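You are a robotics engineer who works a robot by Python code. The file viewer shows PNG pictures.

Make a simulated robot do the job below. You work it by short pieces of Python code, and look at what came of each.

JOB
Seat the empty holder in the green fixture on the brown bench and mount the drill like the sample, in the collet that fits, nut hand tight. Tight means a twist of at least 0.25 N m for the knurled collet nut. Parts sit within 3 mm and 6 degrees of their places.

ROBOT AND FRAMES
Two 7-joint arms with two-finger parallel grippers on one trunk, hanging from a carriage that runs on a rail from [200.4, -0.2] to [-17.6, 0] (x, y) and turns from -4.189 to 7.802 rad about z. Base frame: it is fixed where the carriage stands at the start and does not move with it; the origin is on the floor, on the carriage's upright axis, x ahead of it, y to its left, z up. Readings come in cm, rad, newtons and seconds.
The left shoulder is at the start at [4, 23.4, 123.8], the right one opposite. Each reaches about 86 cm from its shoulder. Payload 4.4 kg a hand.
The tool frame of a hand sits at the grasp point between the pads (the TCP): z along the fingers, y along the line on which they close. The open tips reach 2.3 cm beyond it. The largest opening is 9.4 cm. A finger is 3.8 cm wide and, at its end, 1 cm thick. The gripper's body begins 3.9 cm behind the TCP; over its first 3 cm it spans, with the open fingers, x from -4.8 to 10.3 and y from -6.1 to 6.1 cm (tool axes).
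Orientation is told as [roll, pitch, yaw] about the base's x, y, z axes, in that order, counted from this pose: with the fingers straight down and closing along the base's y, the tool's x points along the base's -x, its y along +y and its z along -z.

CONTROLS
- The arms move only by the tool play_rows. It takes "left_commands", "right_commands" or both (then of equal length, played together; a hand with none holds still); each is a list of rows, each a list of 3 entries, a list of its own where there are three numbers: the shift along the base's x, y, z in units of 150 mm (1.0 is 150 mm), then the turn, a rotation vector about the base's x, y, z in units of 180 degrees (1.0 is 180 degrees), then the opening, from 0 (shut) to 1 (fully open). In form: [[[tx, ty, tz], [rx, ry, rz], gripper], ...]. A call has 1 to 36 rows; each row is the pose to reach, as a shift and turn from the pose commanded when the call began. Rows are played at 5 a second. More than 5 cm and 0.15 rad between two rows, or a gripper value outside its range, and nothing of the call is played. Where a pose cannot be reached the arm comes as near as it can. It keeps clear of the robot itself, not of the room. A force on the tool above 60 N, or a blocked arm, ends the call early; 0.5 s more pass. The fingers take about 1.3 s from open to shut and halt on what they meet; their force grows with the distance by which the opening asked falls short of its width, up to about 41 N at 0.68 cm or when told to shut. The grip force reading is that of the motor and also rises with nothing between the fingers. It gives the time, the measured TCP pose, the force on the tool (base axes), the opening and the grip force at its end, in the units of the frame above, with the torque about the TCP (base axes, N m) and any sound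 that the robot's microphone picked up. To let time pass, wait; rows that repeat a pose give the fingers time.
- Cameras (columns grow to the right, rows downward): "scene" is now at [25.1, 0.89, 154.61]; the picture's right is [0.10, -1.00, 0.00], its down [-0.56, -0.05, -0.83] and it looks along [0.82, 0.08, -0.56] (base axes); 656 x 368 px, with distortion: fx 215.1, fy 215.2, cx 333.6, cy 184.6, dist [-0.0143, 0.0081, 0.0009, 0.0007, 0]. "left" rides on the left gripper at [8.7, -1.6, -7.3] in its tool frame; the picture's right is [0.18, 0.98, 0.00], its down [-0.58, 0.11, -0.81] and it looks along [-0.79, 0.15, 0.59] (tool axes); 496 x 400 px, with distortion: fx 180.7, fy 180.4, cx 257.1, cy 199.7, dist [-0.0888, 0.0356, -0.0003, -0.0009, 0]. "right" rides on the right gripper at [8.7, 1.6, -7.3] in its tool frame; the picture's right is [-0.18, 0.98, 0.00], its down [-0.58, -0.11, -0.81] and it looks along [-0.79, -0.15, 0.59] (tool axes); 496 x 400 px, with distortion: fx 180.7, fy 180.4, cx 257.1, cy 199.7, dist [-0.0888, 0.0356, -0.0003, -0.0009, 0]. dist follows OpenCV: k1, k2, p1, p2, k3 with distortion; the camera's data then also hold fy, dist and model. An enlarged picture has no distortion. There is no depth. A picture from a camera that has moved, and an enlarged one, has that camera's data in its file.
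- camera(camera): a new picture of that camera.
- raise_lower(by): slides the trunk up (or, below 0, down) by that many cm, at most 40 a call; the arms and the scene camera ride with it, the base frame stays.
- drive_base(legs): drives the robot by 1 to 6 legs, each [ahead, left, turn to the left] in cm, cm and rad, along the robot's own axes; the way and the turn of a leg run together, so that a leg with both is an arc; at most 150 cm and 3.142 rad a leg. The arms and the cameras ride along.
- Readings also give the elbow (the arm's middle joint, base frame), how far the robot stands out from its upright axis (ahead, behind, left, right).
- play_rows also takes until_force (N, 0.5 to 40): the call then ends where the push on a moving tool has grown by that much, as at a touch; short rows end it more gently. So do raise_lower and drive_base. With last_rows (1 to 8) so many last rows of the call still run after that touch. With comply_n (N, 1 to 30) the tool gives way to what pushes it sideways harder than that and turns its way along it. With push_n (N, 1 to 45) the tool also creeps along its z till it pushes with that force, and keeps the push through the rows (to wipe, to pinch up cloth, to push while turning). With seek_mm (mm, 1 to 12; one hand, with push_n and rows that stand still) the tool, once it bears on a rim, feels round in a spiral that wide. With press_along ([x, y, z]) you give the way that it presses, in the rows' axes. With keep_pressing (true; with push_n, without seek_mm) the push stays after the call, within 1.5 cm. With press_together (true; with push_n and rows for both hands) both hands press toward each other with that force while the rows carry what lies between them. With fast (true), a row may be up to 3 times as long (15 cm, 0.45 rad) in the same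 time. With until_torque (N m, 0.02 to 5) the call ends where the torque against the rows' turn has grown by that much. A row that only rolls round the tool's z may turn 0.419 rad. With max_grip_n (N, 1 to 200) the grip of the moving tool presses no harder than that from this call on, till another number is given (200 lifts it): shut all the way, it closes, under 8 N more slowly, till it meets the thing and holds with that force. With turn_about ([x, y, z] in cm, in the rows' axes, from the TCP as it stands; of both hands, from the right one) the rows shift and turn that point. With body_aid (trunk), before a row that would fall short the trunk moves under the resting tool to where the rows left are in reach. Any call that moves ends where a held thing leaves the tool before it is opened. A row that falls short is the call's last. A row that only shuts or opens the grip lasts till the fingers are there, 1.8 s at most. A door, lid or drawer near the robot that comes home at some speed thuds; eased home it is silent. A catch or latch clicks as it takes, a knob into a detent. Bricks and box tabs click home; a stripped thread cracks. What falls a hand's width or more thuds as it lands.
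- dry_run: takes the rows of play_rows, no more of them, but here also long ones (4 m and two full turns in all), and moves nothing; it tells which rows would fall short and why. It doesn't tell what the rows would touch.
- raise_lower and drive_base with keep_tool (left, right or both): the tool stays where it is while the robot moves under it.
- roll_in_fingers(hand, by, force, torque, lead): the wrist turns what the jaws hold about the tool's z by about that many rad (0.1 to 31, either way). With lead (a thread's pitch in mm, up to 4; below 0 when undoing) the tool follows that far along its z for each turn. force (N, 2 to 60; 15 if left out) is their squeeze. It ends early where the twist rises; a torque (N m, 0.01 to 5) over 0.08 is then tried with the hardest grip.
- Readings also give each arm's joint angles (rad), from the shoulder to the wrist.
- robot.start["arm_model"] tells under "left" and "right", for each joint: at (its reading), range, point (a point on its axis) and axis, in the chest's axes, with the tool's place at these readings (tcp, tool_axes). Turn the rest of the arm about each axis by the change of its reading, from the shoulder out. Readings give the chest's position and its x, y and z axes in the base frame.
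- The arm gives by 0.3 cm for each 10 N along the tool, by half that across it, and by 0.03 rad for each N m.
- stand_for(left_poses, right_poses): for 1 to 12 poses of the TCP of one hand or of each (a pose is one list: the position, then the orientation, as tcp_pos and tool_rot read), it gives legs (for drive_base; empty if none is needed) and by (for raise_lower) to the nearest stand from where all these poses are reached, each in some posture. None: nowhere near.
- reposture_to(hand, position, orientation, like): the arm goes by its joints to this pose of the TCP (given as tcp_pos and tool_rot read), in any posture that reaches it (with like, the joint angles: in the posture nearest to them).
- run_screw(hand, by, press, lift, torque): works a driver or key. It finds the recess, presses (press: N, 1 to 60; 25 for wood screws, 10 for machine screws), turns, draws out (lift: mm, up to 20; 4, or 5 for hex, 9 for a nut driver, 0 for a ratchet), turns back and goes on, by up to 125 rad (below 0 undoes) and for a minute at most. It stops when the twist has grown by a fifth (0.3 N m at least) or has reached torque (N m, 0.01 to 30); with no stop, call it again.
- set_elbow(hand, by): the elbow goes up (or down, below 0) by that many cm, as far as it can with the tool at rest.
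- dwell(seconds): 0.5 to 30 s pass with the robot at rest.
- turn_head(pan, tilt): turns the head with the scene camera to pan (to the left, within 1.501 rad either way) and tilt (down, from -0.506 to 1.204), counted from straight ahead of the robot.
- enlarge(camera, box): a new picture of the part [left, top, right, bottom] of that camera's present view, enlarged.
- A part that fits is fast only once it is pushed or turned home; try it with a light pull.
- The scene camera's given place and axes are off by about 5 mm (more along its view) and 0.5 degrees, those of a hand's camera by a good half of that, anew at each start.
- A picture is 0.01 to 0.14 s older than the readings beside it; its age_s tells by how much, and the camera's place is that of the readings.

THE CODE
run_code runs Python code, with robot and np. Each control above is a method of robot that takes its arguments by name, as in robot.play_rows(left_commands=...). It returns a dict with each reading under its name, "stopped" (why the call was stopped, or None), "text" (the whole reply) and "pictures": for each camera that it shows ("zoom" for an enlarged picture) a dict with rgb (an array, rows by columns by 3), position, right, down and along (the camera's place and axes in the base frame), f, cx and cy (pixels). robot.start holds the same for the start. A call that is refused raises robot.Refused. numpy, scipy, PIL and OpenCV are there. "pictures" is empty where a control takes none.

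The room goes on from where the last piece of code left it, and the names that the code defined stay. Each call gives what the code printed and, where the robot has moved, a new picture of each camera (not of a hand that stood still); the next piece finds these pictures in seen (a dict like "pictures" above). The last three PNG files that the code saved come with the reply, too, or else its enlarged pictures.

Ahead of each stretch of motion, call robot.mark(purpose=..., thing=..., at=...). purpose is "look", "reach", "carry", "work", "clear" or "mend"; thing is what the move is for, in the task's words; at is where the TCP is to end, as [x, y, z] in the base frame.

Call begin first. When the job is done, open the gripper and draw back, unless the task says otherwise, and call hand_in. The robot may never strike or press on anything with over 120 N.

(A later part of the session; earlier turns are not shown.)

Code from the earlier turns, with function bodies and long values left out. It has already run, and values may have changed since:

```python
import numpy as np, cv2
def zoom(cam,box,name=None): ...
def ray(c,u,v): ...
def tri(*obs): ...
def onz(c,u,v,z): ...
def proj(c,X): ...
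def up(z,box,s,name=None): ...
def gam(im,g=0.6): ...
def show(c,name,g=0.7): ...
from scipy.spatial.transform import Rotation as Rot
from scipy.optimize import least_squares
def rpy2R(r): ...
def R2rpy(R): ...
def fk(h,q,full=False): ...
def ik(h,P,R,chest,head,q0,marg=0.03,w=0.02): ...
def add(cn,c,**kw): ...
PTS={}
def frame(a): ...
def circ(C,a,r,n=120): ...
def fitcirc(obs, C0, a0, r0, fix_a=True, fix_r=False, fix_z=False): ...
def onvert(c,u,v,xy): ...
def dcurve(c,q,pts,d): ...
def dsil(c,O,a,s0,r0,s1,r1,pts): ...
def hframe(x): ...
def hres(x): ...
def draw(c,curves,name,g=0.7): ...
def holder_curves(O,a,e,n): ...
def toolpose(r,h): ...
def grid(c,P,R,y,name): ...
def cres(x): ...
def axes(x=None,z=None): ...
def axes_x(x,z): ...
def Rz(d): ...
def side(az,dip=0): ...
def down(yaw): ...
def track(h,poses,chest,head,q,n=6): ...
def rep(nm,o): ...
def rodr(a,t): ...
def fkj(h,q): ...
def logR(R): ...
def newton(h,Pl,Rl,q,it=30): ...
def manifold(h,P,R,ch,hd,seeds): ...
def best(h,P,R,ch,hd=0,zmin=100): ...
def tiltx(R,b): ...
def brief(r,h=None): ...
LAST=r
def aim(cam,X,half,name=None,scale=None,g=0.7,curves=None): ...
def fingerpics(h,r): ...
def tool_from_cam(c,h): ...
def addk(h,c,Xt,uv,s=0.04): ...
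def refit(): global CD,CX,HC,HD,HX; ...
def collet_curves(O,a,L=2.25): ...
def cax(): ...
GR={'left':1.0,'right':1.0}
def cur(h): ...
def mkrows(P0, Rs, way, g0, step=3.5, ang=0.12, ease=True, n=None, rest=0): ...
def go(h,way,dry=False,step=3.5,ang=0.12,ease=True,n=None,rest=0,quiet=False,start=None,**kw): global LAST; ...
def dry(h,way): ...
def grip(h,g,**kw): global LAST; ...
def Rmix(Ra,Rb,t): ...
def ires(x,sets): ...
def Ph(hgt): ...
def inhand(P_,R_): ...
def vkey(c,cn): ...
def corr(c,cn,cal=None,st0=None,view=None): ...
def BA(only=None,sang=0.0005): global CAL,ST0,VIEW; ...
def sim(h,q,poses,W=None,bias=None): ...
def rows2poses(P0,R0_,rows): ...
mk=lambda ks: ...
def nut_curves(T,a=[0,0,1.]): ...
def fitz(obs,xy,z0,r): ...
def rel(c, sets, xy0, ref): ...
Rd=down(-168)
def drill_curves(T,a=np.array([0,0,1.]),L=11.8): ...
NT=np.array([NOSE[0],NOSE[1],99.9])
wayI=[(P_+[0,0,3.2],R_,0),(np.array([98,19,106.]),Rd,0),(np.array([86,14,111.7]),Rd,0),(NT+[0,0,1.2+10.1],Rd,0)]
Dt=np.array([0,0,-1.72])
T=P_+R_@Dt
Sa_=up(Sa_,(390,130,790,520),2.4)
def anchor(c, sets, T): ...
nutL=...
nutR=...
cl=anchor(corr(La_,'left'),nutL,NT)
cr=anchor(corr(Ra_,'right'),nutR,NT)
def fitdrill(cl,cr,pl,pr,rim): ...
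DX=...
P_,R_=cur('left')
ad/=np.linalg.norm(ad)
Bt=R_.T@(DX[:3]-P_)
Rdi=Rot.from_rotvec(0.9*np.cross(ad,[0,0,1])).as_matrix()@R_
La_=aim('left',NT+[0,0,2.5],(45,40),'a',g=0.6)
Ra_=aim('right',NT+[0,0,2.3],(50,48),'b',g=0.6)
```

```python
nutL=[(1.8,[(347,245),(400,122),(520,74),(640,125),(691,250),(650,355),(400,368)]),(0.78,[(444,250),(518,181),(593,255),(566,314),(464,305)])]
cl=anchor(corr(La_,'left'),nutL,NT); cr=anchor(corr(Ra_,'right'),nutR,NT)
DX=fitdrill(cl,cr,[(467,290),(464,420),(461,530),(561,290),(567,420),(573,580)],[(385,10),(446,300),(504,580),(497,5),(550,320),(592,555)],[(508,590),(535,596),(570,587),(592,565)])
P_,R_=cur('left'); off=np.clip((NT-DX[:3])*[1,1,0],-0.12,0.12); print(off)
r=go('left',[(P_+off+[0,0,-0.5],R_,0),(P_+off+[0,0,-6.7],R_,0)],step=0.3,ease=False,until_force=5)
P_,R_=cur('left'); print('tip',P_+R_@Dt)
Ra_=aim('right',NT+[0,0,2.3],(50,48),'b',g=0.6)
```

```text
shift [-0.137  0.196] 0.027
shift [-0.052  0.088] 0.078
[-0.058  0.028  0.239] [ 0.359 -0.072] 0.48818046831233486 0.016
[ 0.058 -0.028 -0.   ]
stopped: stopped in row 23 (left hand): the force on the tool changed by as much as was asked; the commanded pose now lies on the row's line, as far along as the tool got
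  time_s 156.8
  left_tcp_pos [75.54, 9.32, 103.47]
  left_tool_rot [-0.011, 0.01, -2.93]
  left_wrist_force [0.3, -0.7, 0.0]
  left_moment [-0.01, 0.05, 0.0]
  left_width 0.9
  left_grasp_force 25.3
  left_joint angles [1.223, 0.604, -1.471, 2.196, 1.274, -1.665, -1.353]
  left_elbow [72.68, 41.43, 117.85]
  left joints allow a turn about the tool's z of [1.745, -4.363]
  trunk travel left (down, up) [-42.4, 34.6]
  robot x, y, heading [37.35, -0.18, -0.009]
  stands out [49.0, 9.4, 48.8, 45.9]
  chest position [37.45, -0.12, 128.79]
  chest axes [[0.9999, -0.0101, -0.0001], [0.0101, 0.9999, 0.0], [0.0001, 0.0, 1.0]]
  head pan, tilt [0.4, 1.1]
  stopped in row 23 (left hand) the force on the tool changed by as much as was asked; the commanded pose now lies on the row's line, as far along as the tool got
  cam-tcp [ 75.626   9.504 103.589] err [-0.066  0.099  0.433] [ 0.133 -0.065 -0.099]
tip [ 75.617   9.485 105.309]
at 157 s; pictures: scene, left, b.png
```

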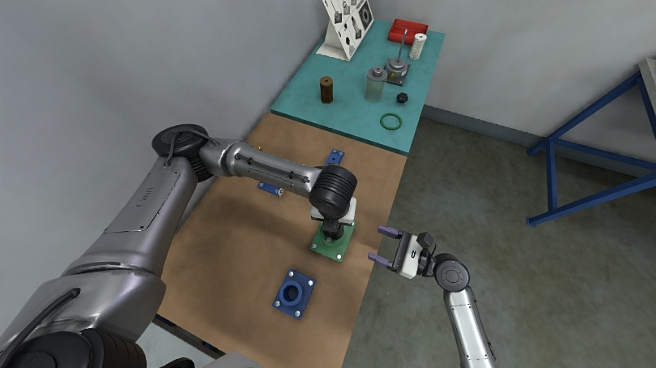

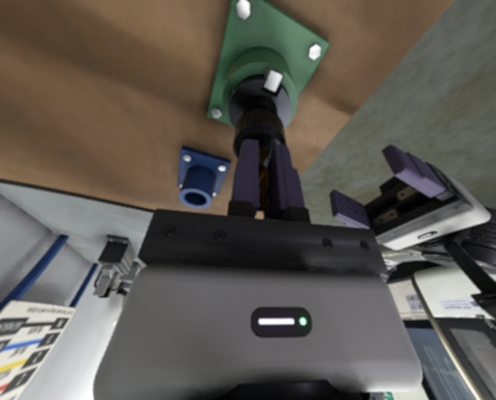

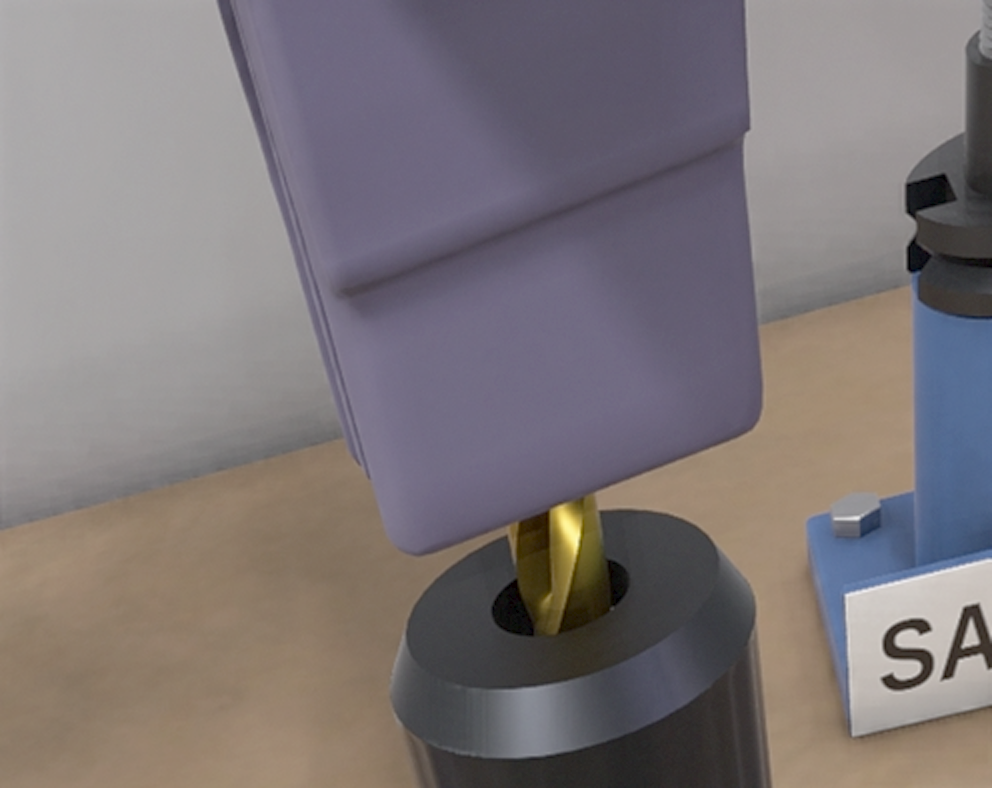

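```python
P_,R_=cur('left'); Pk=np.array([87,18,116.])
wayJ=[(P_+[0,0,5.2],R_,0.45),(Pk,Rd,0.7)]
rows=mkrows(P_,R_,wayJ,0.3,step=2.8); t=robot.dry_run(left_commands=rows)['text']; w=max(x[2] for x in sim('left',LAST['left_joint angles'],rows2poses(P_,R_,rows))); print(t,w); assert t=='every row is in reach' and w<51
robot.mark(purpose='clear',thing='drill',at=[float(v) for v in Pk])
grip('left',0.3)
r=go('left',wayJ,step=2.8)
CH=np.array(r['chest position'])
PR,RR=cur('right'); NC=np.array([75.42,9.52,98.25]); Kt=np.array([0,0,0.7])
def arc(a0,a1,n=None,dip=5,g=0,C=None):
    C=NC if C is None else C
    return [(C-side(a,dip)@Kt,side(a,dip),g) for a in np.linspace(a0,a1,n or int(abs(a1-a0)/7)+2)]
for a0,a1 in((130,30),(150,20),(165,10)):
    w_=[(NC-side(a0,5)@(Kt+[0,0,6]),side(a0,5),0.7)]+arc(a0,a1)
    dry('right',w_)
w_=[(NC-side(150,5)@(Kt+[0,0,6]),side(150,5),0.7)]+arc(150,10,15)
ps=rows2poses(PR,RR,mkrows(PR,RR,w_[:1],0.7));n0=len(ps);ps+=[(a,b) for a,b,_ in w_[1:]]
for az,x in zip(np.linspace(150,10,15),sim('right',r['right_joint angles'],ps)[n0:]): print(az,np.round(x[0],2),np.round(x[1]),np.round(x[4]),round(x[3],2))
Ra_=aim('right',NT+[0,0,2.3],(50,48),'b',g=0.6)
```

```text
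every row is in reach 46.56783756941704
None {'left_tcp_pos': [75.69, 9.29, 103.52], 'left_wrist_force': [-0.1, 0.1, 0.4], 'left_mean force': [-0.7, -0.1, 0.37], 'left_moment': [0.04, -0.03, 0.04], 'left_width': 2.81, 'left_grasp_force': 0.0}
stopped: None
  time_s 160.1
  left_tcp_pos [86.92, 17.96, 115.94]
  left_tool_rot [-0.003, -0.002, -2.937]
  left_wrist_force [0.3, -0.2, -0.1]
  left_moment [0.04, 0.0, -0.04]
  left_width 6.56
  left_grasp_force 0.0
  left_joint angles [1.424, 0.735, -1.279, 1.909, 1.532, -1.792, -1.772]
  left_elbow [71.5, 45.74, 125.41]
  left joints allow a turn about the tool's z of [1.222, -4.712]
  trunk travel left (down, up) [-42.4, 34.6]
  robot x, y, heading [37.35, -0.18, -0.009]
  stands out [60.4, 9.4, 53.8, 45.9]
  chest position [37.47, -0.12, 128.79]
  chest axes [[0.9999, -0.0101, 0.0001], [0.0101, 0.9999, 0.0001], [-0.0001, -0.0001, 1.0]]
  head pan, tilt [0.4, 1.1]
  cam-tcp [ 87.157  18.093 116.009] err [0.157 0.093 0.009] [ 0.205  0.077 -0.281]
every row is in reach
every row is in reach
every row is in reach
150.0 [ 0.67 -0.01 -0.88  1.17  1.99 -1.83  1.61] [ 66. -21. 101.] [ 90.   1. 100.] 0.0
140.0 [ 0.6   0.05 -0.84  1.3   1.96 -1.68  1.67] [ 64. -23.  99.] [ 88.  -1. 100.] 0.0
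130.0 [ 0.52  0.09 -0.8   1.42  1.91 -1.52  1.73] [ 62. -25.  97.] [ 86.  -3. 100.] 0.0
120.0 [ 0.45  0.13 -0.77  1.54  1.84 -1.36  1.8 ] [ 59. -27.  96.] [ 84.  -5. 100.] 0.0
110.0 [ 0.37  0.16 -0.74  1.64  1.76 -1.19  1.86] [ 57. -28.  95.] [ 81.  -6. 100.] 0.0
100.0 [ 0.3   0.19 -0.73  1.74  1.65 -1.03  1.94] [ 54. -29.  94.] [ 78.  -7. 100.] 0.0
90.0 [ 0.23  0.2  -0.72  1.83  1.5  -0.87  2.04] [ 52. -29.  93.] [ 75.  -7. 100.] 0.0
80.0 [ 0.15  0.19 -0.72  1.91  1.3  -0.73  2.17] [ 49. -29.  92.] [ 72.  -7. 100.] 0.0
70.0 [ 0.06  0.15 -0.7   1.97  1.05 -0.64  2.33] [ 46. -27.  92.] [ 70.  -6. 100.] 0.0
60.0 [-0.05  0.07 -0.65  2.01  0.78 -0.59  2.44] [ 42. -24.  91.] [ 67.  -5. 100.] 0.0
50.0 [-0.17 -0.06 -0.6   2.03  0.55 -0.55  2.48] [ 37. -20.  92.] [ 65.  -3. 100.] 0.0
40.0 [-0.29 -0.2  -0.56  2.03  0.36 -0.48  2.48] [ 33. -14.  93.] [ 63.  -1. 100.] 0.0
30.0 [-0.41 -0.35 -0.53  2.01  0.21 -0.38  2.45] [30. -9. 96.] [ 61.   1. 100.] 0.0
20.0 [-0.43 -0.35 -0.57  1.99 -0.3  -0.27  2.92] [29. -9. 96.] [60.  3. 99.] 1.25
10.0 [-0.47 -0.35 -0.53  2.01 -0.31 -0.2   2.92] [28. -9. 97.] [59.  1. 99.] 5.57
at 160 s; pictures: scene, left, b.png
```

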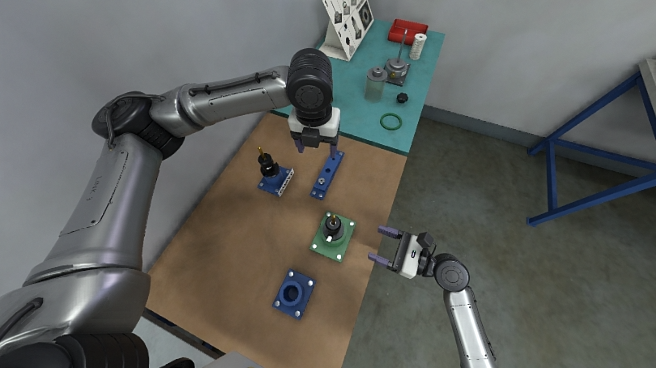

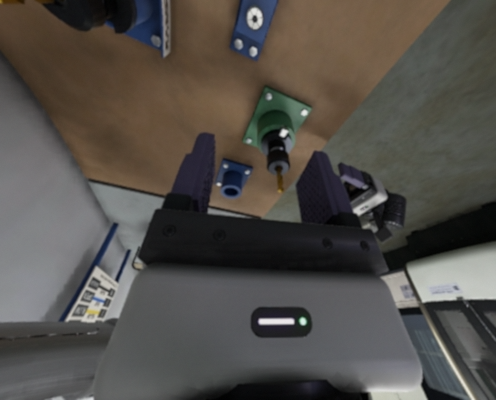

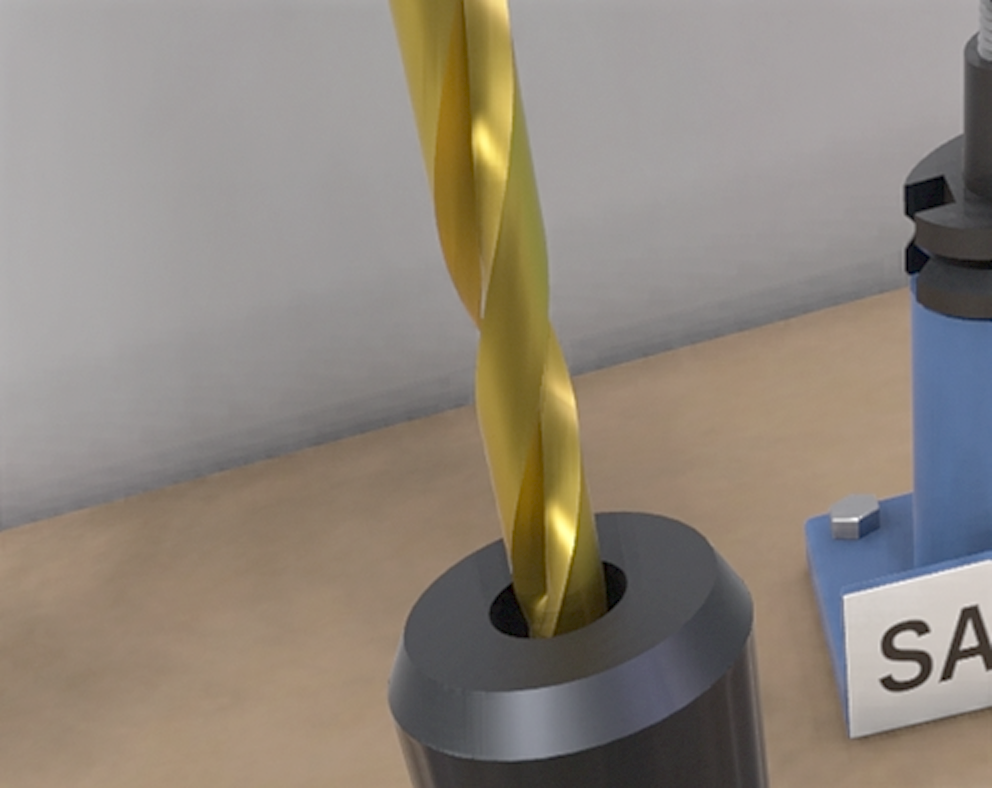

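```python
NC=np.array([75.42,9.52,98.4]); Kt=np.zeros(3)
wayK=[(NC-7.5*side(115,6)[:,2],side(115,6),0.7),(NC-2.5*side(140,5)[:,2],side(140,5),0.68),(NC,side(150,5),0.62)]
rows=mkrows(*cur('right'),wayK,0.7,step=2,ang=0.11); t=robot.dry_run(right_commands=rows)['text']; print(t); assert t=='every row is in reach'
robot.mark(purpose='reach',thing='knurled collet nut',at=[float(v) for v in NC])
r=go('right',wayK,step=2,ang=0.11)
P_,R_=cur('right'); print(R_.T@(NC-P_))
Rt_=aim('right',NT-[0,0,0.5],(60,48),'a',curves=nut_curves(NT),g=0.55)
St_=aim('scene',NT,(34,22),None); St_=up(St_,(300,80,900,620),1.6); _=draw(corr(St_,'scene'),nut_curves(NT),'b',0.55)
```

```text
every row is in reach
stopped: None
  time_s 162.9
  right_tcp_pos [75.25, 9.41, 98.45]
  right_tool_rot [0.029, 1.483, -0.495]
  right_wrist_force [0.2, 0.8, -0.8]
  right_moment [0.0, 0.0, 0.01]
  right_width 5.84
  right_grasp_force 0.1
  right_joint angles [0.663, 0.005, -0.913, 1.203, 2.011, -1.801, 1.614]
  right_elbow [65.71, -21.52, 100.57]
  right joints allow a turn about the tool's z of [1.745, -4.538]
  trunk travel left (down, up) [-42.4, 34.6]
  robot x, y, heading [37.35, -0.18, -0.009]
  stands out [60.4, 9.4, 53.7, 30.5]
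  chest position [37.48, -0.14, 128.79]
  chest axes [[0.9999, -0.0101, 0.0002], [0.0101, 0.9999, -0.0002], [-0.0002, 0.0002, 1.0]]
  head pan, tilt [0.4, 1.1]
  cam-tcp [75.219  9.401 98.57 ] err [-0.201 -0.119  0.17 ] [ 0.079  0.029 -0.013]
[-0.18   0.204 -0.1  ]
at 163 s; pictures: scene, right, a.png, b.png
```

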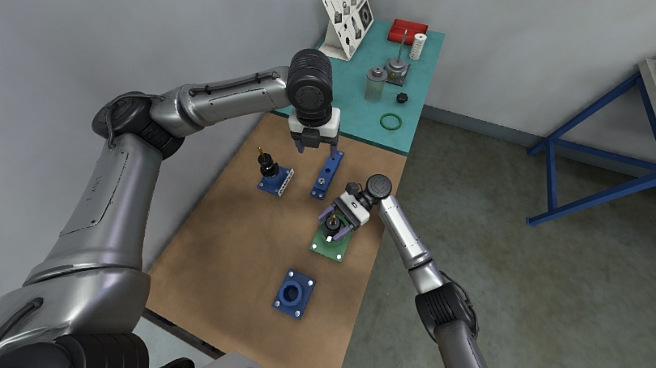

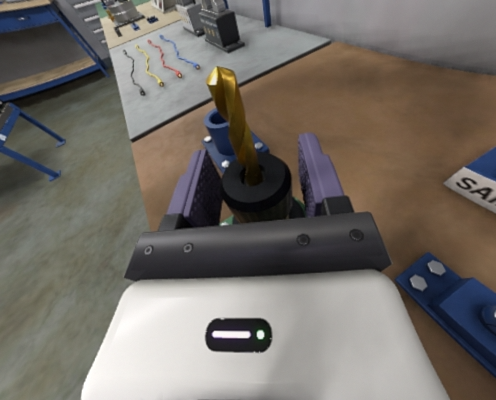

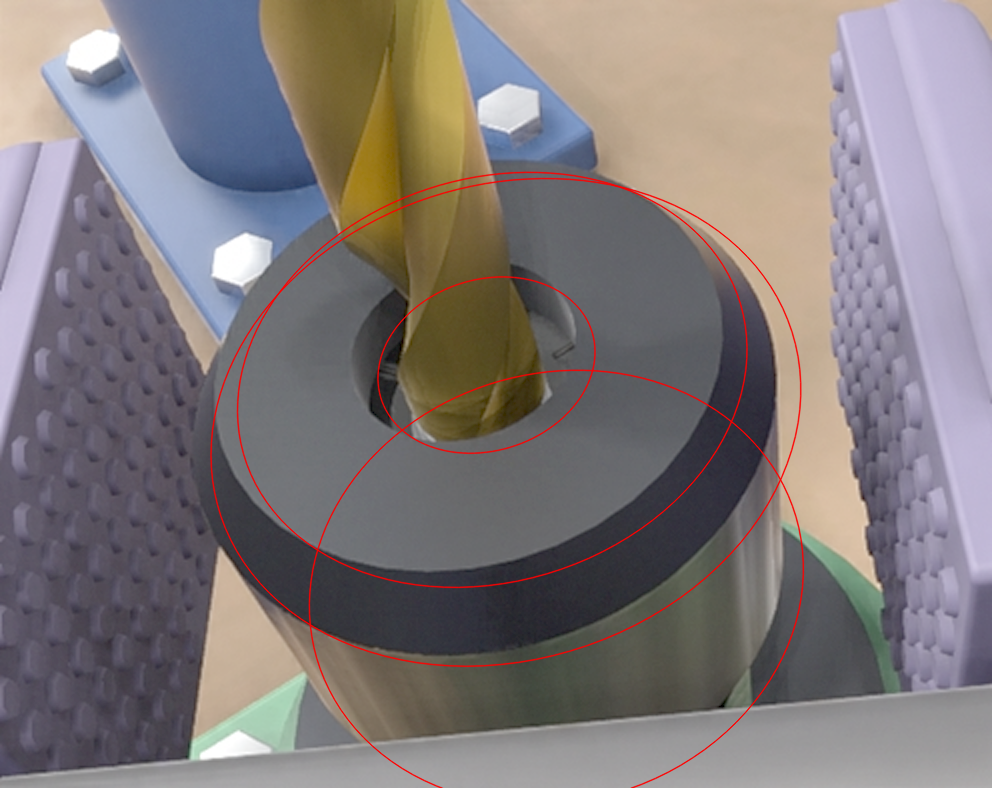

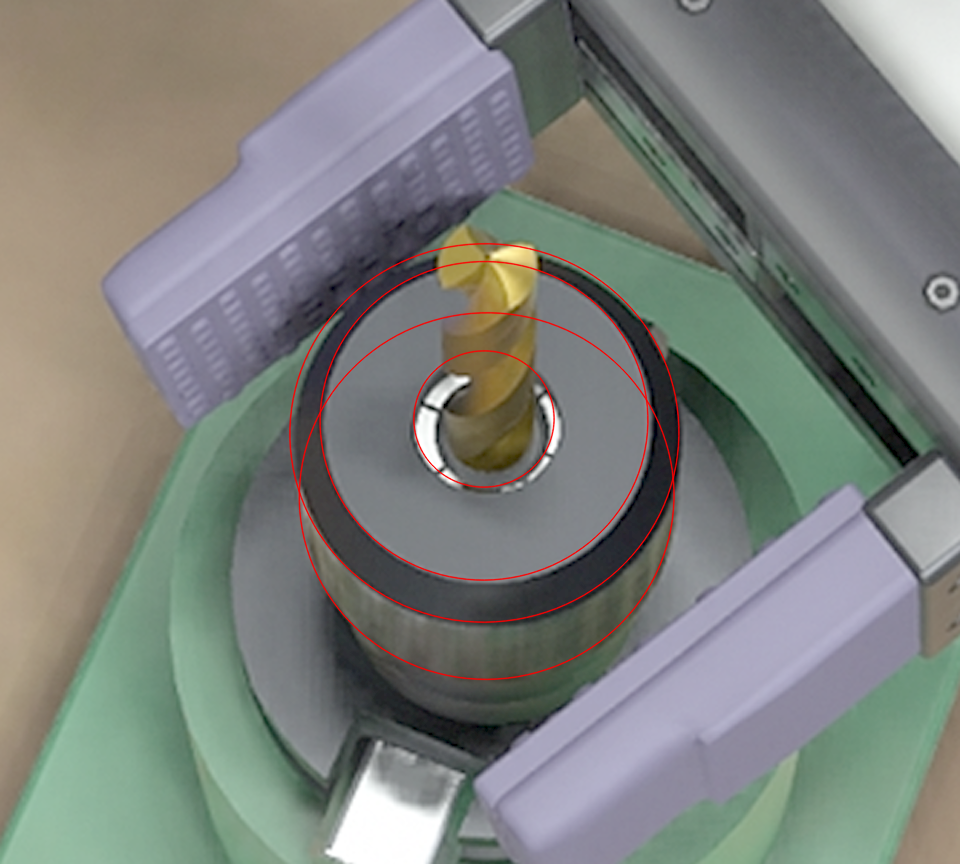

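```python
c=corr(Rt_,'right')
Nf=fitcirc([(c,[(215,410),(250,495),(330,553),(440,571),(560,545),(670,460),(722,330),(690,235),(600,178),(530,160),(300,235),(240,315)])],NT,[0,0,1],1.8,fix_r=True); print(Nf)
Pc,Rc0=tool_from_cam(Rt_,'right'); nt=Rc0.T@(np.r_[Nf[0][:2],Pc[2]]-Pc); print('nut axis in tool',nt)
```

```text
(array([75.249,  9.445, 99.942]), array([0., 0., 1.]), 1.8, np.float64(0.01996839032105691))
nut axis in tool [-0.     0.054 -0.004]
at 163 s; pictures: none, as the robot has not moved
```

```python
d=Rc0@nt; row=[list(map(float,d/15)),[0,0,0]]
r=robot.play_rows(right_commands=[row+[0.55],row+[0.0]]); GR['right']=0
print({k:r[k] for k in r if k.startswith('right') and any(s in k for s in('width','force','moment','tcp'))})
def stroke(deg,n,g=0.0,dz=None):
    dz=deg/360*0.15 if dz is None else dz
    return [[[0,0,float(dz*i/n/15)],[0,0,float(deg*i/n/180)],g] for i in range(1,n+1)]
rows=stroke(-105,28); t=robot.dry_run(right_commands=rows)['text']; print(t); assert t=='every row is in reach'
robot.mark(purpose='work',thing='knurled collet nut',at=[float(v) for v in NC])
r=robot.play_rows(right_commands=rows,until_torque=0.5); brief(r,'right')
P_,R_=cur('right'); print(P_,np.degrees(np.arctan2(R_[1,2],R_[0,2])))
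St_=aim('scene',NT,(34,22),None); St_=up(St_,(300,80,900,620),1.6); show(St_,'b',0.55)
```

```text
{'right_tcp_pos': [75.37, 9.47, 98.45], 'right_wrist_force': [-0.5, -0.5, 3.2], 'right_moment': [0.0, 0.0, -0.02], 'right_width': 4.27, 'right_grasp_force': 40.6}
every row is in reach
stopped: None
  time_s 170.5
  right_tcp_pos [75.43, 9.48, 98.35]
  right_tool_rot [0.023, 1.484, -2.331]
  right_wrist_force [3.0, 1.0, 0.2]
  right_moment [0.06, 0.13, 0.07]
  right_width 4.27
  right_grasp_force 40.8
  right_joint angles [-0.236, -0.161, -0.559, 2.019, 0.476, -0.539, 2.435]
  right_elbow [35.43, -16.05, 92.29]
  right joints allow a turn about the tool's z of [0.0, -6.283]
  trunk travel left (down, up) [-42.4, 34.6]
  robot x, y, heading [37.35, -0.18, -0.009]
  stands out [60.4, 9.4, 53.8, 30.0]
  chest position [37.51, -0.12, 128.79]
  chest axes [[0.9999, -0.0101, 0.0005], [0.0101, 0.9999, 0.0001], [-0.0005, -0.0001, 1.0]]
  head pan, tilt [0.4, 1.1]
[75.503  9.619 98.448] 45.04475058350897
at 171 s; pictures: scene, right, b.png
```

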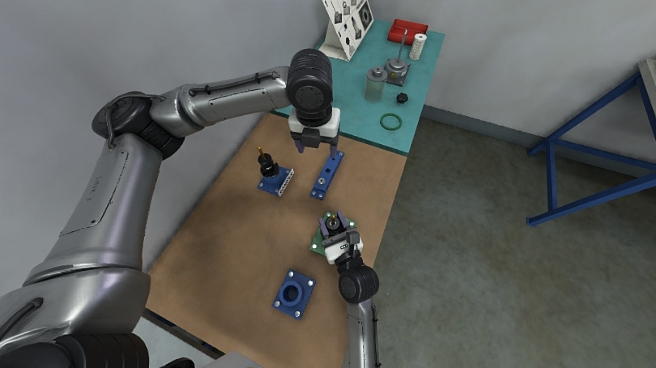

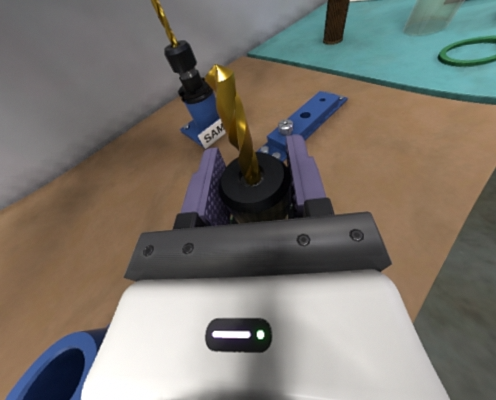

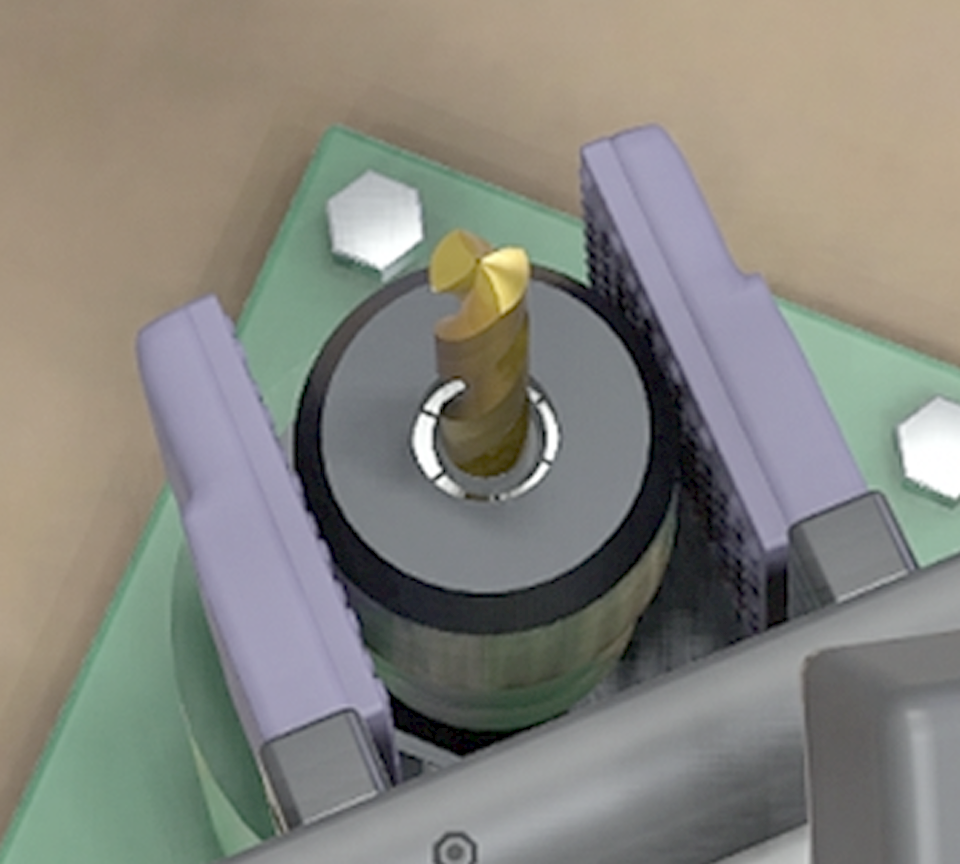

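```python
back=stroke(100,14,g=0.6,dz=0)
rows=[[[0,0,0],[0,0,0],0.6]]*3+back
t=robot.dry_run(right_commands=rows)['text']; print(t); assert t=='every row is in reach'
robot.mark(purpose='work',thing='knurled collet nut',at=[float(v) for v in NC])
grip('right',0.6)
r=robot.play_rows(right_commands=back); print(r['stopped'],r['right_wrist_force'],r['right_moment'])
Rt_=aim('right',NT-[0,0,0.5],(60,48),'a',g=0.55)
```

```text
every row is in reach
None {'right_tcp_pos': [75.32, 9.44, 98.25], 'right_wrist_force': [-0.4, 0.2, 0.9], 'right_mean force': [1.18, 0.7, 0.0], 'right_moment': [0.04, 0.02, 0.01], 'right_width': 5.63, 'right_grasp_force': 0.0}
None [-0.8, 0.3, 0.0] [0.0, 0.02, -0.01]
at 175 s; pictures: scene, right, a.png
```

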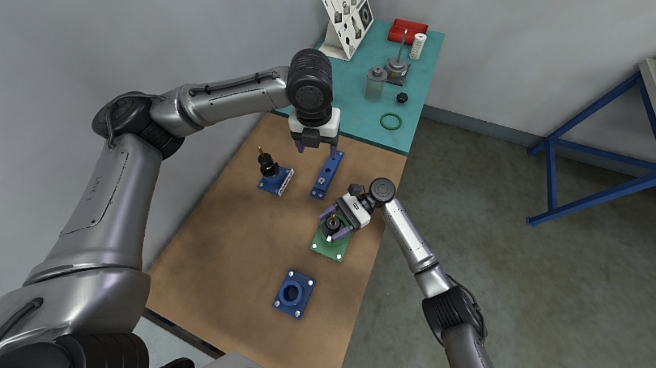

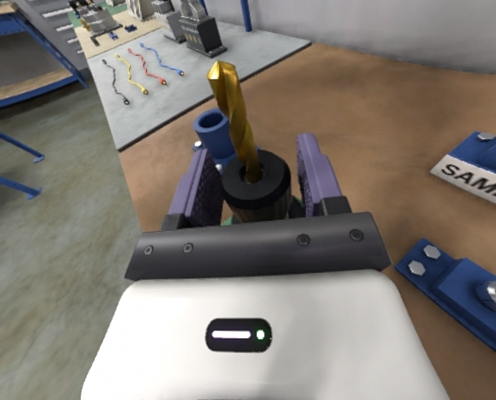

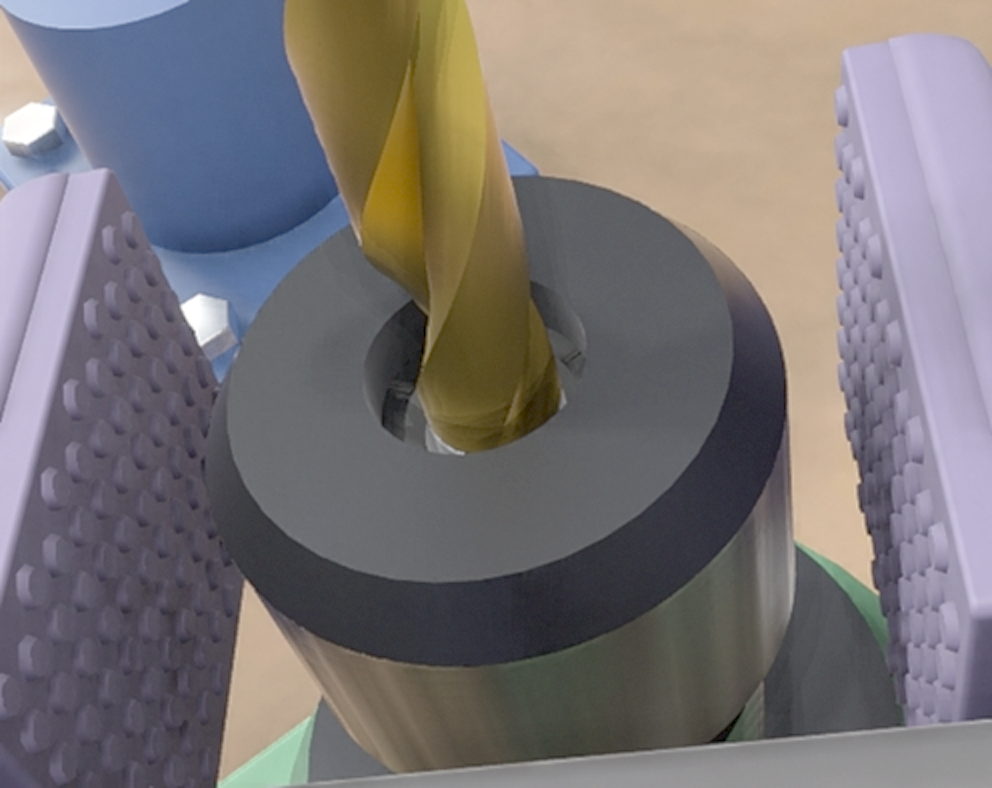

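```python
r=grip('right',0.0)
rows=stroke(-100,28); t=robot.dry_run(right_commands=rows)['text']; print(t); assert t=='every row is in reach'
r=robot.play_rows(right_commands=rows,until_torque=0.5); brief(r,'right')
P_,R_=cur('right'); print(P_,np.degrees(np.arctan2(R_[1,2],R_[0,2])))
St_=aim('scene',NT,(34,22),None); St_=up(St_,(300,80,900,620),1.6); show(St_,'b',0.55)
```

```text
None {'right_tcp_pos': [75.4, 9.52, 98.35], 'right_wrist_force': [-0.6, -0.7, -0.9], 'right_mean force': [-0.02, -0.12, 0.23], 'right_moment': [0.03, -0.09, -0.02], 'right_width': 4.18, 'right_grasp_force': 40.2}
every row is in reach
stopped: stopped in row 15 (right hand): the torque grew by the amount asked; the commanded pose is now the measured one
  time_s 179.9
  right_tcp_pos [75.41, 9.47, 98.17]
  right_tool_rot [0.006, 1.487, -1.459]
  right_wrist_force [-0.9, 0.5, 0.3]
  right_moment [0.14, 0.02, 0.04]
  right_width 4.15
  right_grasp_force 39.7
  right_joint angles [0.337, 0.244, -0.829, 1.773, 1.665, -0.864, 1.967]
  right_elbow [55.32, -30.61, 94.6]
  right joints allow a turn about the tool's z of [1.047, -4.887]
  trunk travel left (down, up) [-42.5, 34.5]
  robot x, y, heading [37.35, -0.17, -0.009]
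  stands out [60.4, 9.4, 53.8, 37.5]
  chest position [37.47, -0.12, 128.8]
  chest axes [[0.9999, -0.01, 0.0001], [0.01, 0.9999, 0.0], [-0.0001, 0.0, 1.0]]
  head pan, tilt [0.4, 1.1]
  stopped in row 15 (right hand) the torque grew by the amount asked; the commanded pose is now the measured one
[75.445  9.444 98.325] 96.22925278311148
at 180 s; pictures: scene, right, b.png
```

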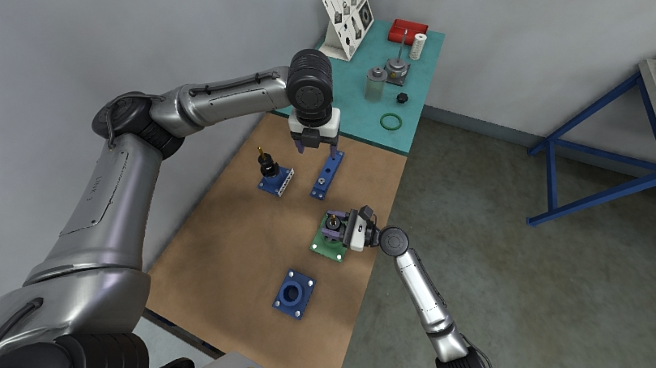

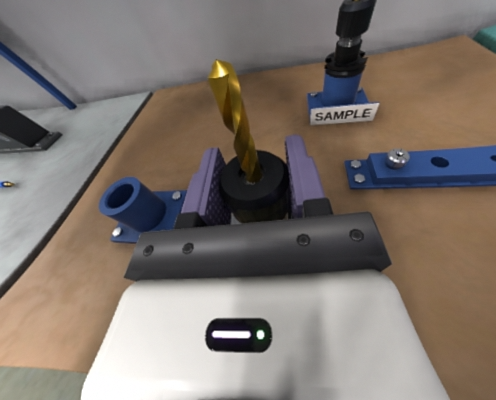

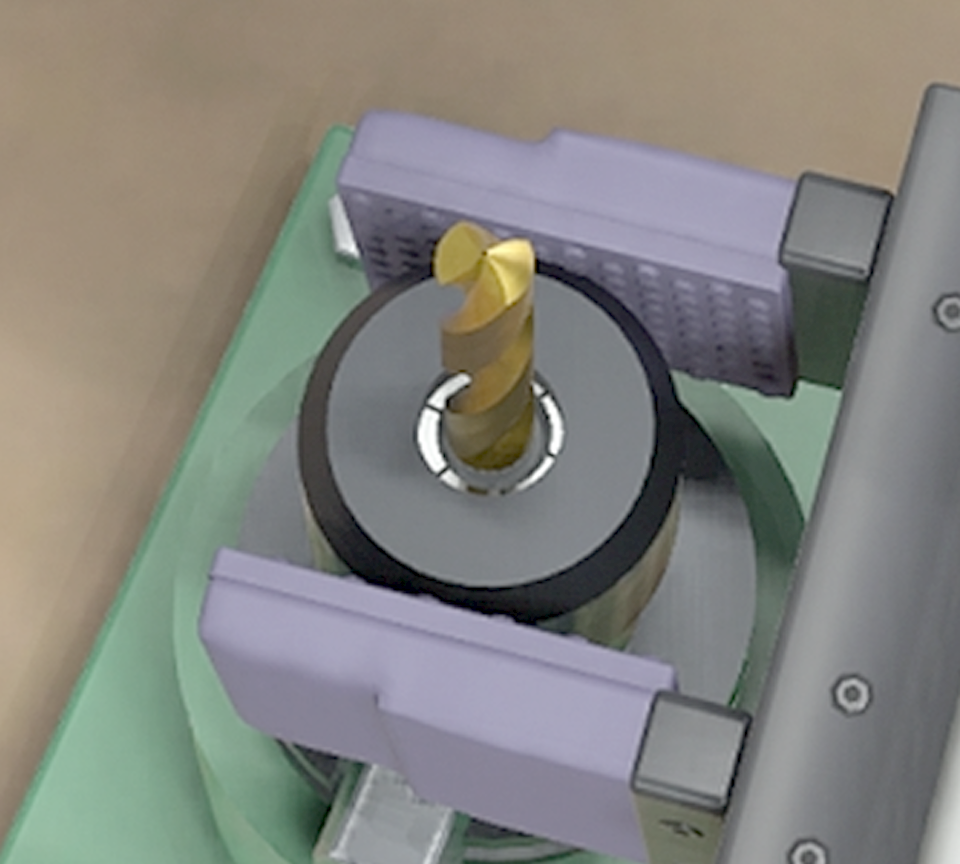

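```python
rows=stroke(-2.0,5,dz=0); rows+= [rows[-1]]*3
r=robot.play_rows(right_commands=rows,until_torque=1.0); brief(r,'right')
P2,R2=cur('right'); print(P2,np.degrees(np.arctan2(R2[1,2],R2[0,2])))
```

```text
stopped: None
  time_s 182.0
  right_tcp_pos [75.4, 9.47, 98.17]
  right_tool_rot [0.004, 1.487, -1.48]
  right_wrist_force [1.6, 0.2, 0.2]
  right_mean force [2.24, 0.54, 0.26]
  right_moment [-0.1, 0.07, 0.44]
  right_width 4.15
  right_grasp_force 39.8
  right_joint angles [0.33, 0.246, -0.829, 1.784, 1.646, -0.845, 1.981]
  right_elbow [55.16, -30.61, 94.43]
  right joints allow a turn about the tool's z of [1.047, -4.887]
  trunk travel left (down, up) [-42.5, 34.5]
  robot x, y, heading [37.35, -0.18, -0.009]
  stands out [60.4, 9.4, 53.8, 37.6]
  chest position [37.48, -0.13, 128.81]
  chest axes [[0.9999, -0.0101, 0.0002], [0.0101, 0.9999, 0.0], [-0.0002, 0.0, 1.0]]
  head pan, tilt [0.4, 1.1]
[75.471  9.378 98.461] 95.032199701678
at 182 s; pictures: scene
```

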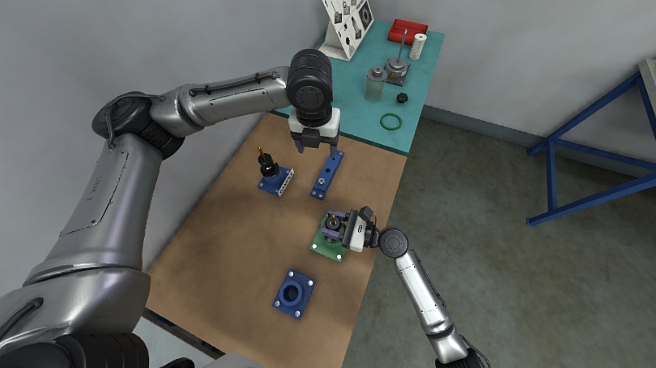

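```python
robot.mark(purpose='reach',thing='drill',at=[75.42,9.47,102.7])
grip('right',0.56)
up_=[[[0,0,z/15],[0,0,0],g] for z,g in((0.8,0.56),(2.0,0.56),(3.2,0.56),(4.1,0.54),(4.4,0.45),(4.4,0.3))]
r=robot.play_rows(right_commands=up_); print(r['stopped'],r['right_tcp_pos'],r['right_width'])
GR['right']=0.3
Rv=aim('right',[75.42,9.47,102.5],(80,70),'a',g=0.55)
P_,R_=cur('right'); print(P_)
```

```text
None {'right_tcp_pos': [75.46, 9.48, 98.37], 'right_wrist_force': [0.5, -0.9, -0.5], 'right_mean force': [0.74, 0.46, -0.93], 'right_moment': [-0.01, 0.03, 0.0], 'right_width': 5.24, 'right_grasp_force': 0.1}
None [75.35, 9.44, 102.65] 2.87
[ 75.439   9.576 102.633]
at 185 s; pictures: scene, right, a.png
```

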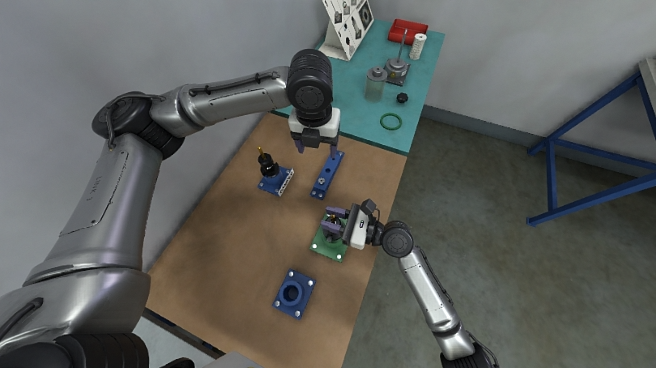

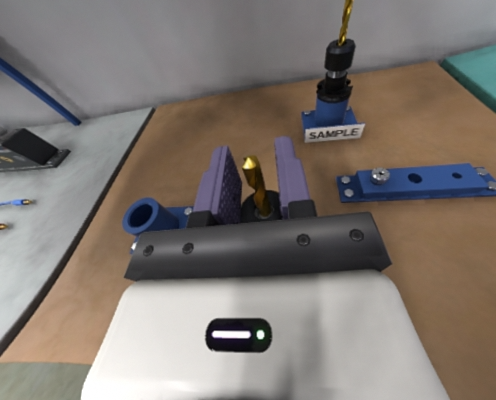

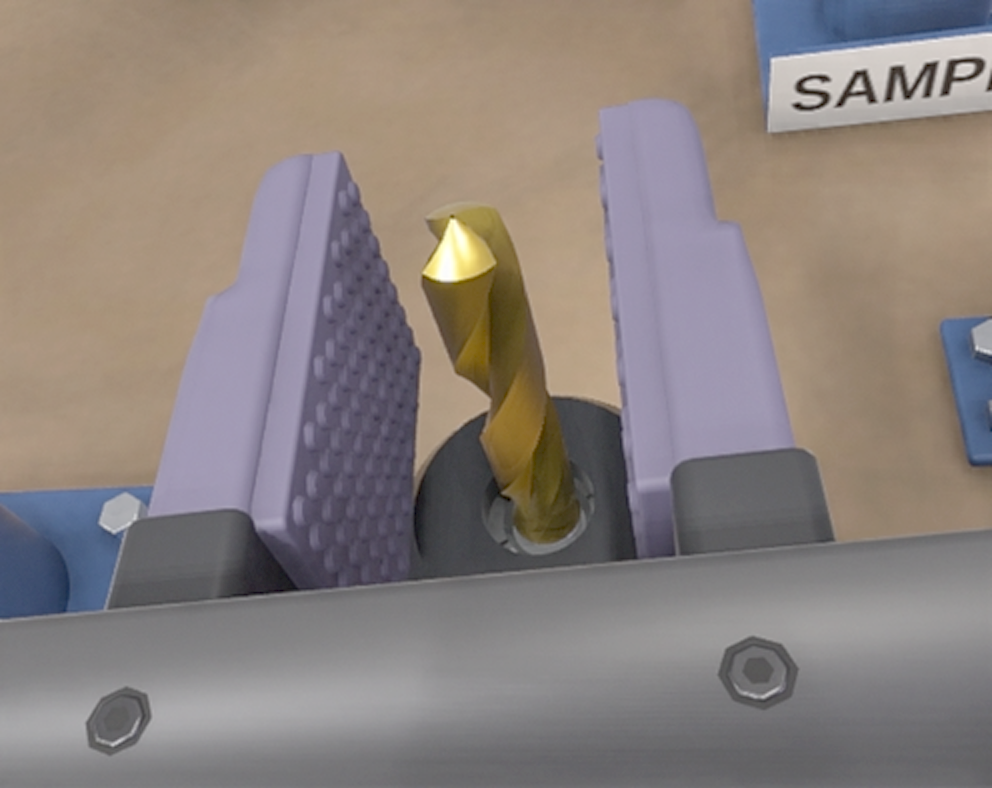

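```python
c=corr(Rv,'right'); tip=onz(c,453,218,105.33); Pc,Rc0=tool_from_cam(Rv,'right'); o=Rc0.T@(tip-Pc); print(o)
d=Rc0@[0,float(np.clip(o[1],-0.15,0.15)),0]; row=[list(map(float,d/15)),[0,0,0]]
robot.mark(purpose='work',thing='drill',at=[75.42,9.5,102.75])
r=robot.play_rows(right_commands=[row+[0.2],row+[0.0]],max_grip_n=15); GR['right']=0
print({k:r[k] for k in r if k.startswith('right') and any(s in k for s in('width','force','moment','tcp'))})
r=robot.play_rows(right_commands=[[[0,0,0.035*i/15],[0,0,0],0.0] for i in range(1,9)],until_force=4); brief(r,'right')
```

```text
[ 2.692  0.09  -0.178]
{'right_tcp_pos': [75.56, 9.37, 102.63], 'right_wrist_force': [-0.8, -0.2, -0.2], 'right_moment': [0.01, 0.05, -0.02], 'right_width': 0.86, 'right_grasp_force': 21.2}
stopped: None
  time_s 188.6
  right_tcp_pos [75.47, 9.5, 102.93]
  right_tool_rot [0.006, 1.483, -1.495]
  right_wrist_force [0.5, -1.9, -0.2]
  right_moment [-0.07, 0.01, 0.04]
  right_width 0.86
  right_grasp_force 21.2
  right_joint angles [0.382, 0.26, -0.833, 1.89, 1.562, -0.826, 2.168]
  right_elbow [56.7, -30.98, 95.34]
  right joints allow a turn about the tool's z of [0.873, -5.061]
  trunk travel left (down, up) [-42.5, 34.5]
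  robot x, y, heading [37.35, -0.18, -0.009]
  stands out [60.3, 9.4, 53.7, 38.2]
  chest position [37.46, -0.15, 128.81]
  chest axes [[0.9999, -0.0101, 0.0], [0.0101, 0.9999, -0.0002], [0.0, 0.0002, 1.0]]
  head pan, tilt [0.4, 1.1]
at 189 s; pictures: scene, right
```

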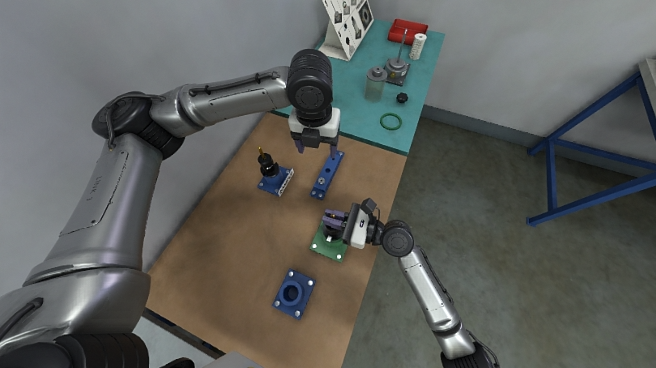

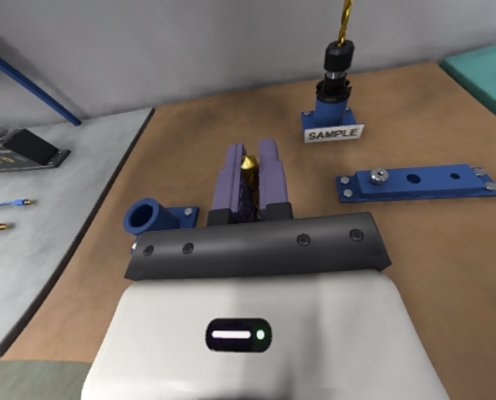

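```python
Lv=aim('left',[75.42,9.5,99.5],(34,34),'a',g=0.55)
Rv2=aim('right',[75.42,9.47,102.5],(80,70),'b',g=0.55)
c=corr(Rv2,'right'); print(cur('right')[0], tool_from_cam(Rv,'right')[0])
r=robot.dwell(seconds=0.5); print(r['right_mean force'],r['right_moment'],r['right_tcp_pos'])
```

```text
[ 75.517   9.459 103.031] [ 75.439   9.576 102.633]
[-0.27, -1.91, -0.56] [-0.08, 0.01, 0.0] [75.47, 9.5, 102.93]
at 189 s; pictures: scene, a.png, b.png
```

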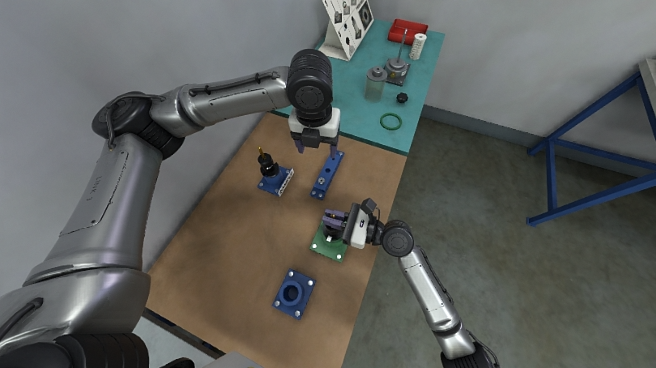

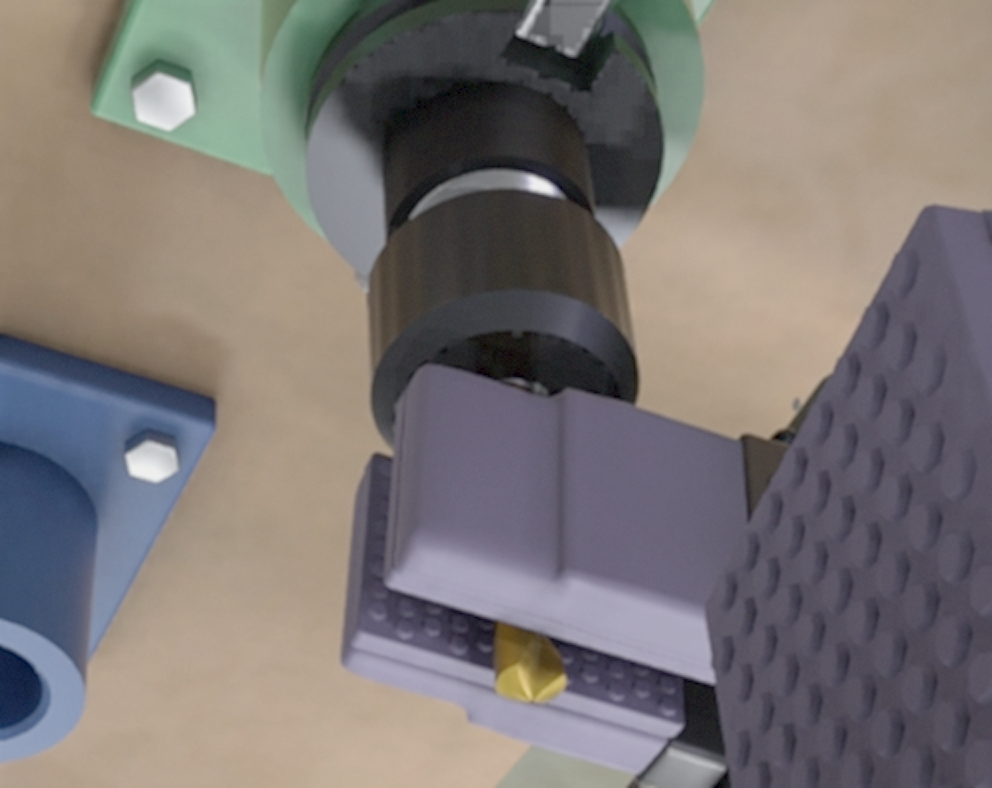

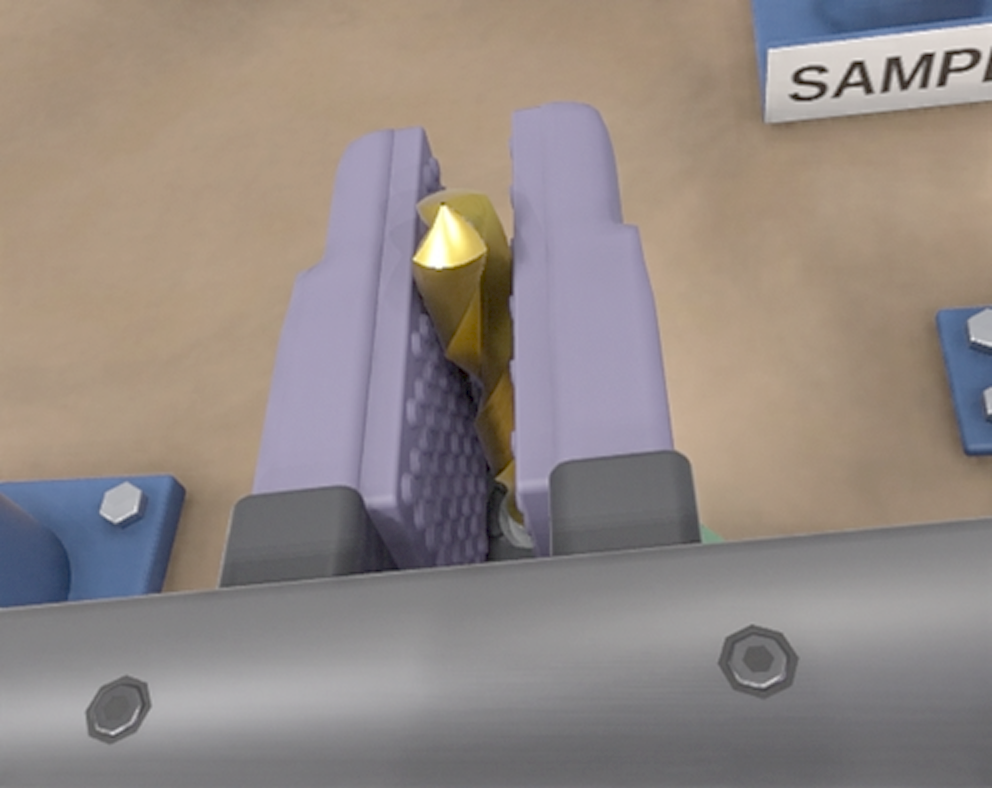

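```python
cl=anchor(corr(Lv,'left'),[(2.15,[(372,385),(410,322),(505,290),(595,315),(637,375),(385,440)])],np.array([75.42,9.52,99.83-0.45]))
print('now',onvert(cl,531,700,[75.42,9.52]))
# the same hand camera before and after: fit its move from the background
def bg(c,pts):
    return [ (proj(corr(c,'right'),PTS[k])[0]-uv).round(1) for k,uv in pts]
print(bg(Rv,[('b_fl',(120,513))]),bg(Rv2,[('b_fl',(122,503))]))
for z in(Rv,Rv2):
    Pc,Rc0=tool_from_cam(z,'right'); print(Pc,np.degrees(np.arcsin(Rc0[2,2])),z['f'],z['cx'],z['cy'])
print('tip',onvert(corr(Rv,'right'),453,218,[75.42,9.52]),onvert(corr(Rv2,'right'),443,205,[75.42,9.52]))
Sv=aim('scene',[75.42,9.5,101],(34,22),None); Sv=up(Sv,(300,80,900,620),1.6); show(Sv,'b',0.55)
print(tri((corr(Lv,'left'),531,700),(corr(Rv2,'right'),443,205)))
```

```text
shift [-0.047  0.035] 0.063
now [ 75.427   9.509 105.543]
[array([-1.3,  2.1])] [array([2.2, 2.6])]
[ 75.439   9.576 102.633] -4.914994279333812 986.6 501.9 450.1
[ 75.517   9.459 103.031] -4.936678593942806 987.2 501.9 438.7
tip [ 75.546   9.559 105.406] [ 75.505   9.548 105.731]
(array([ 75.537,   9.566, 105.656]), [0.06, 0.06])
at 189 s; pictures: b.png
```

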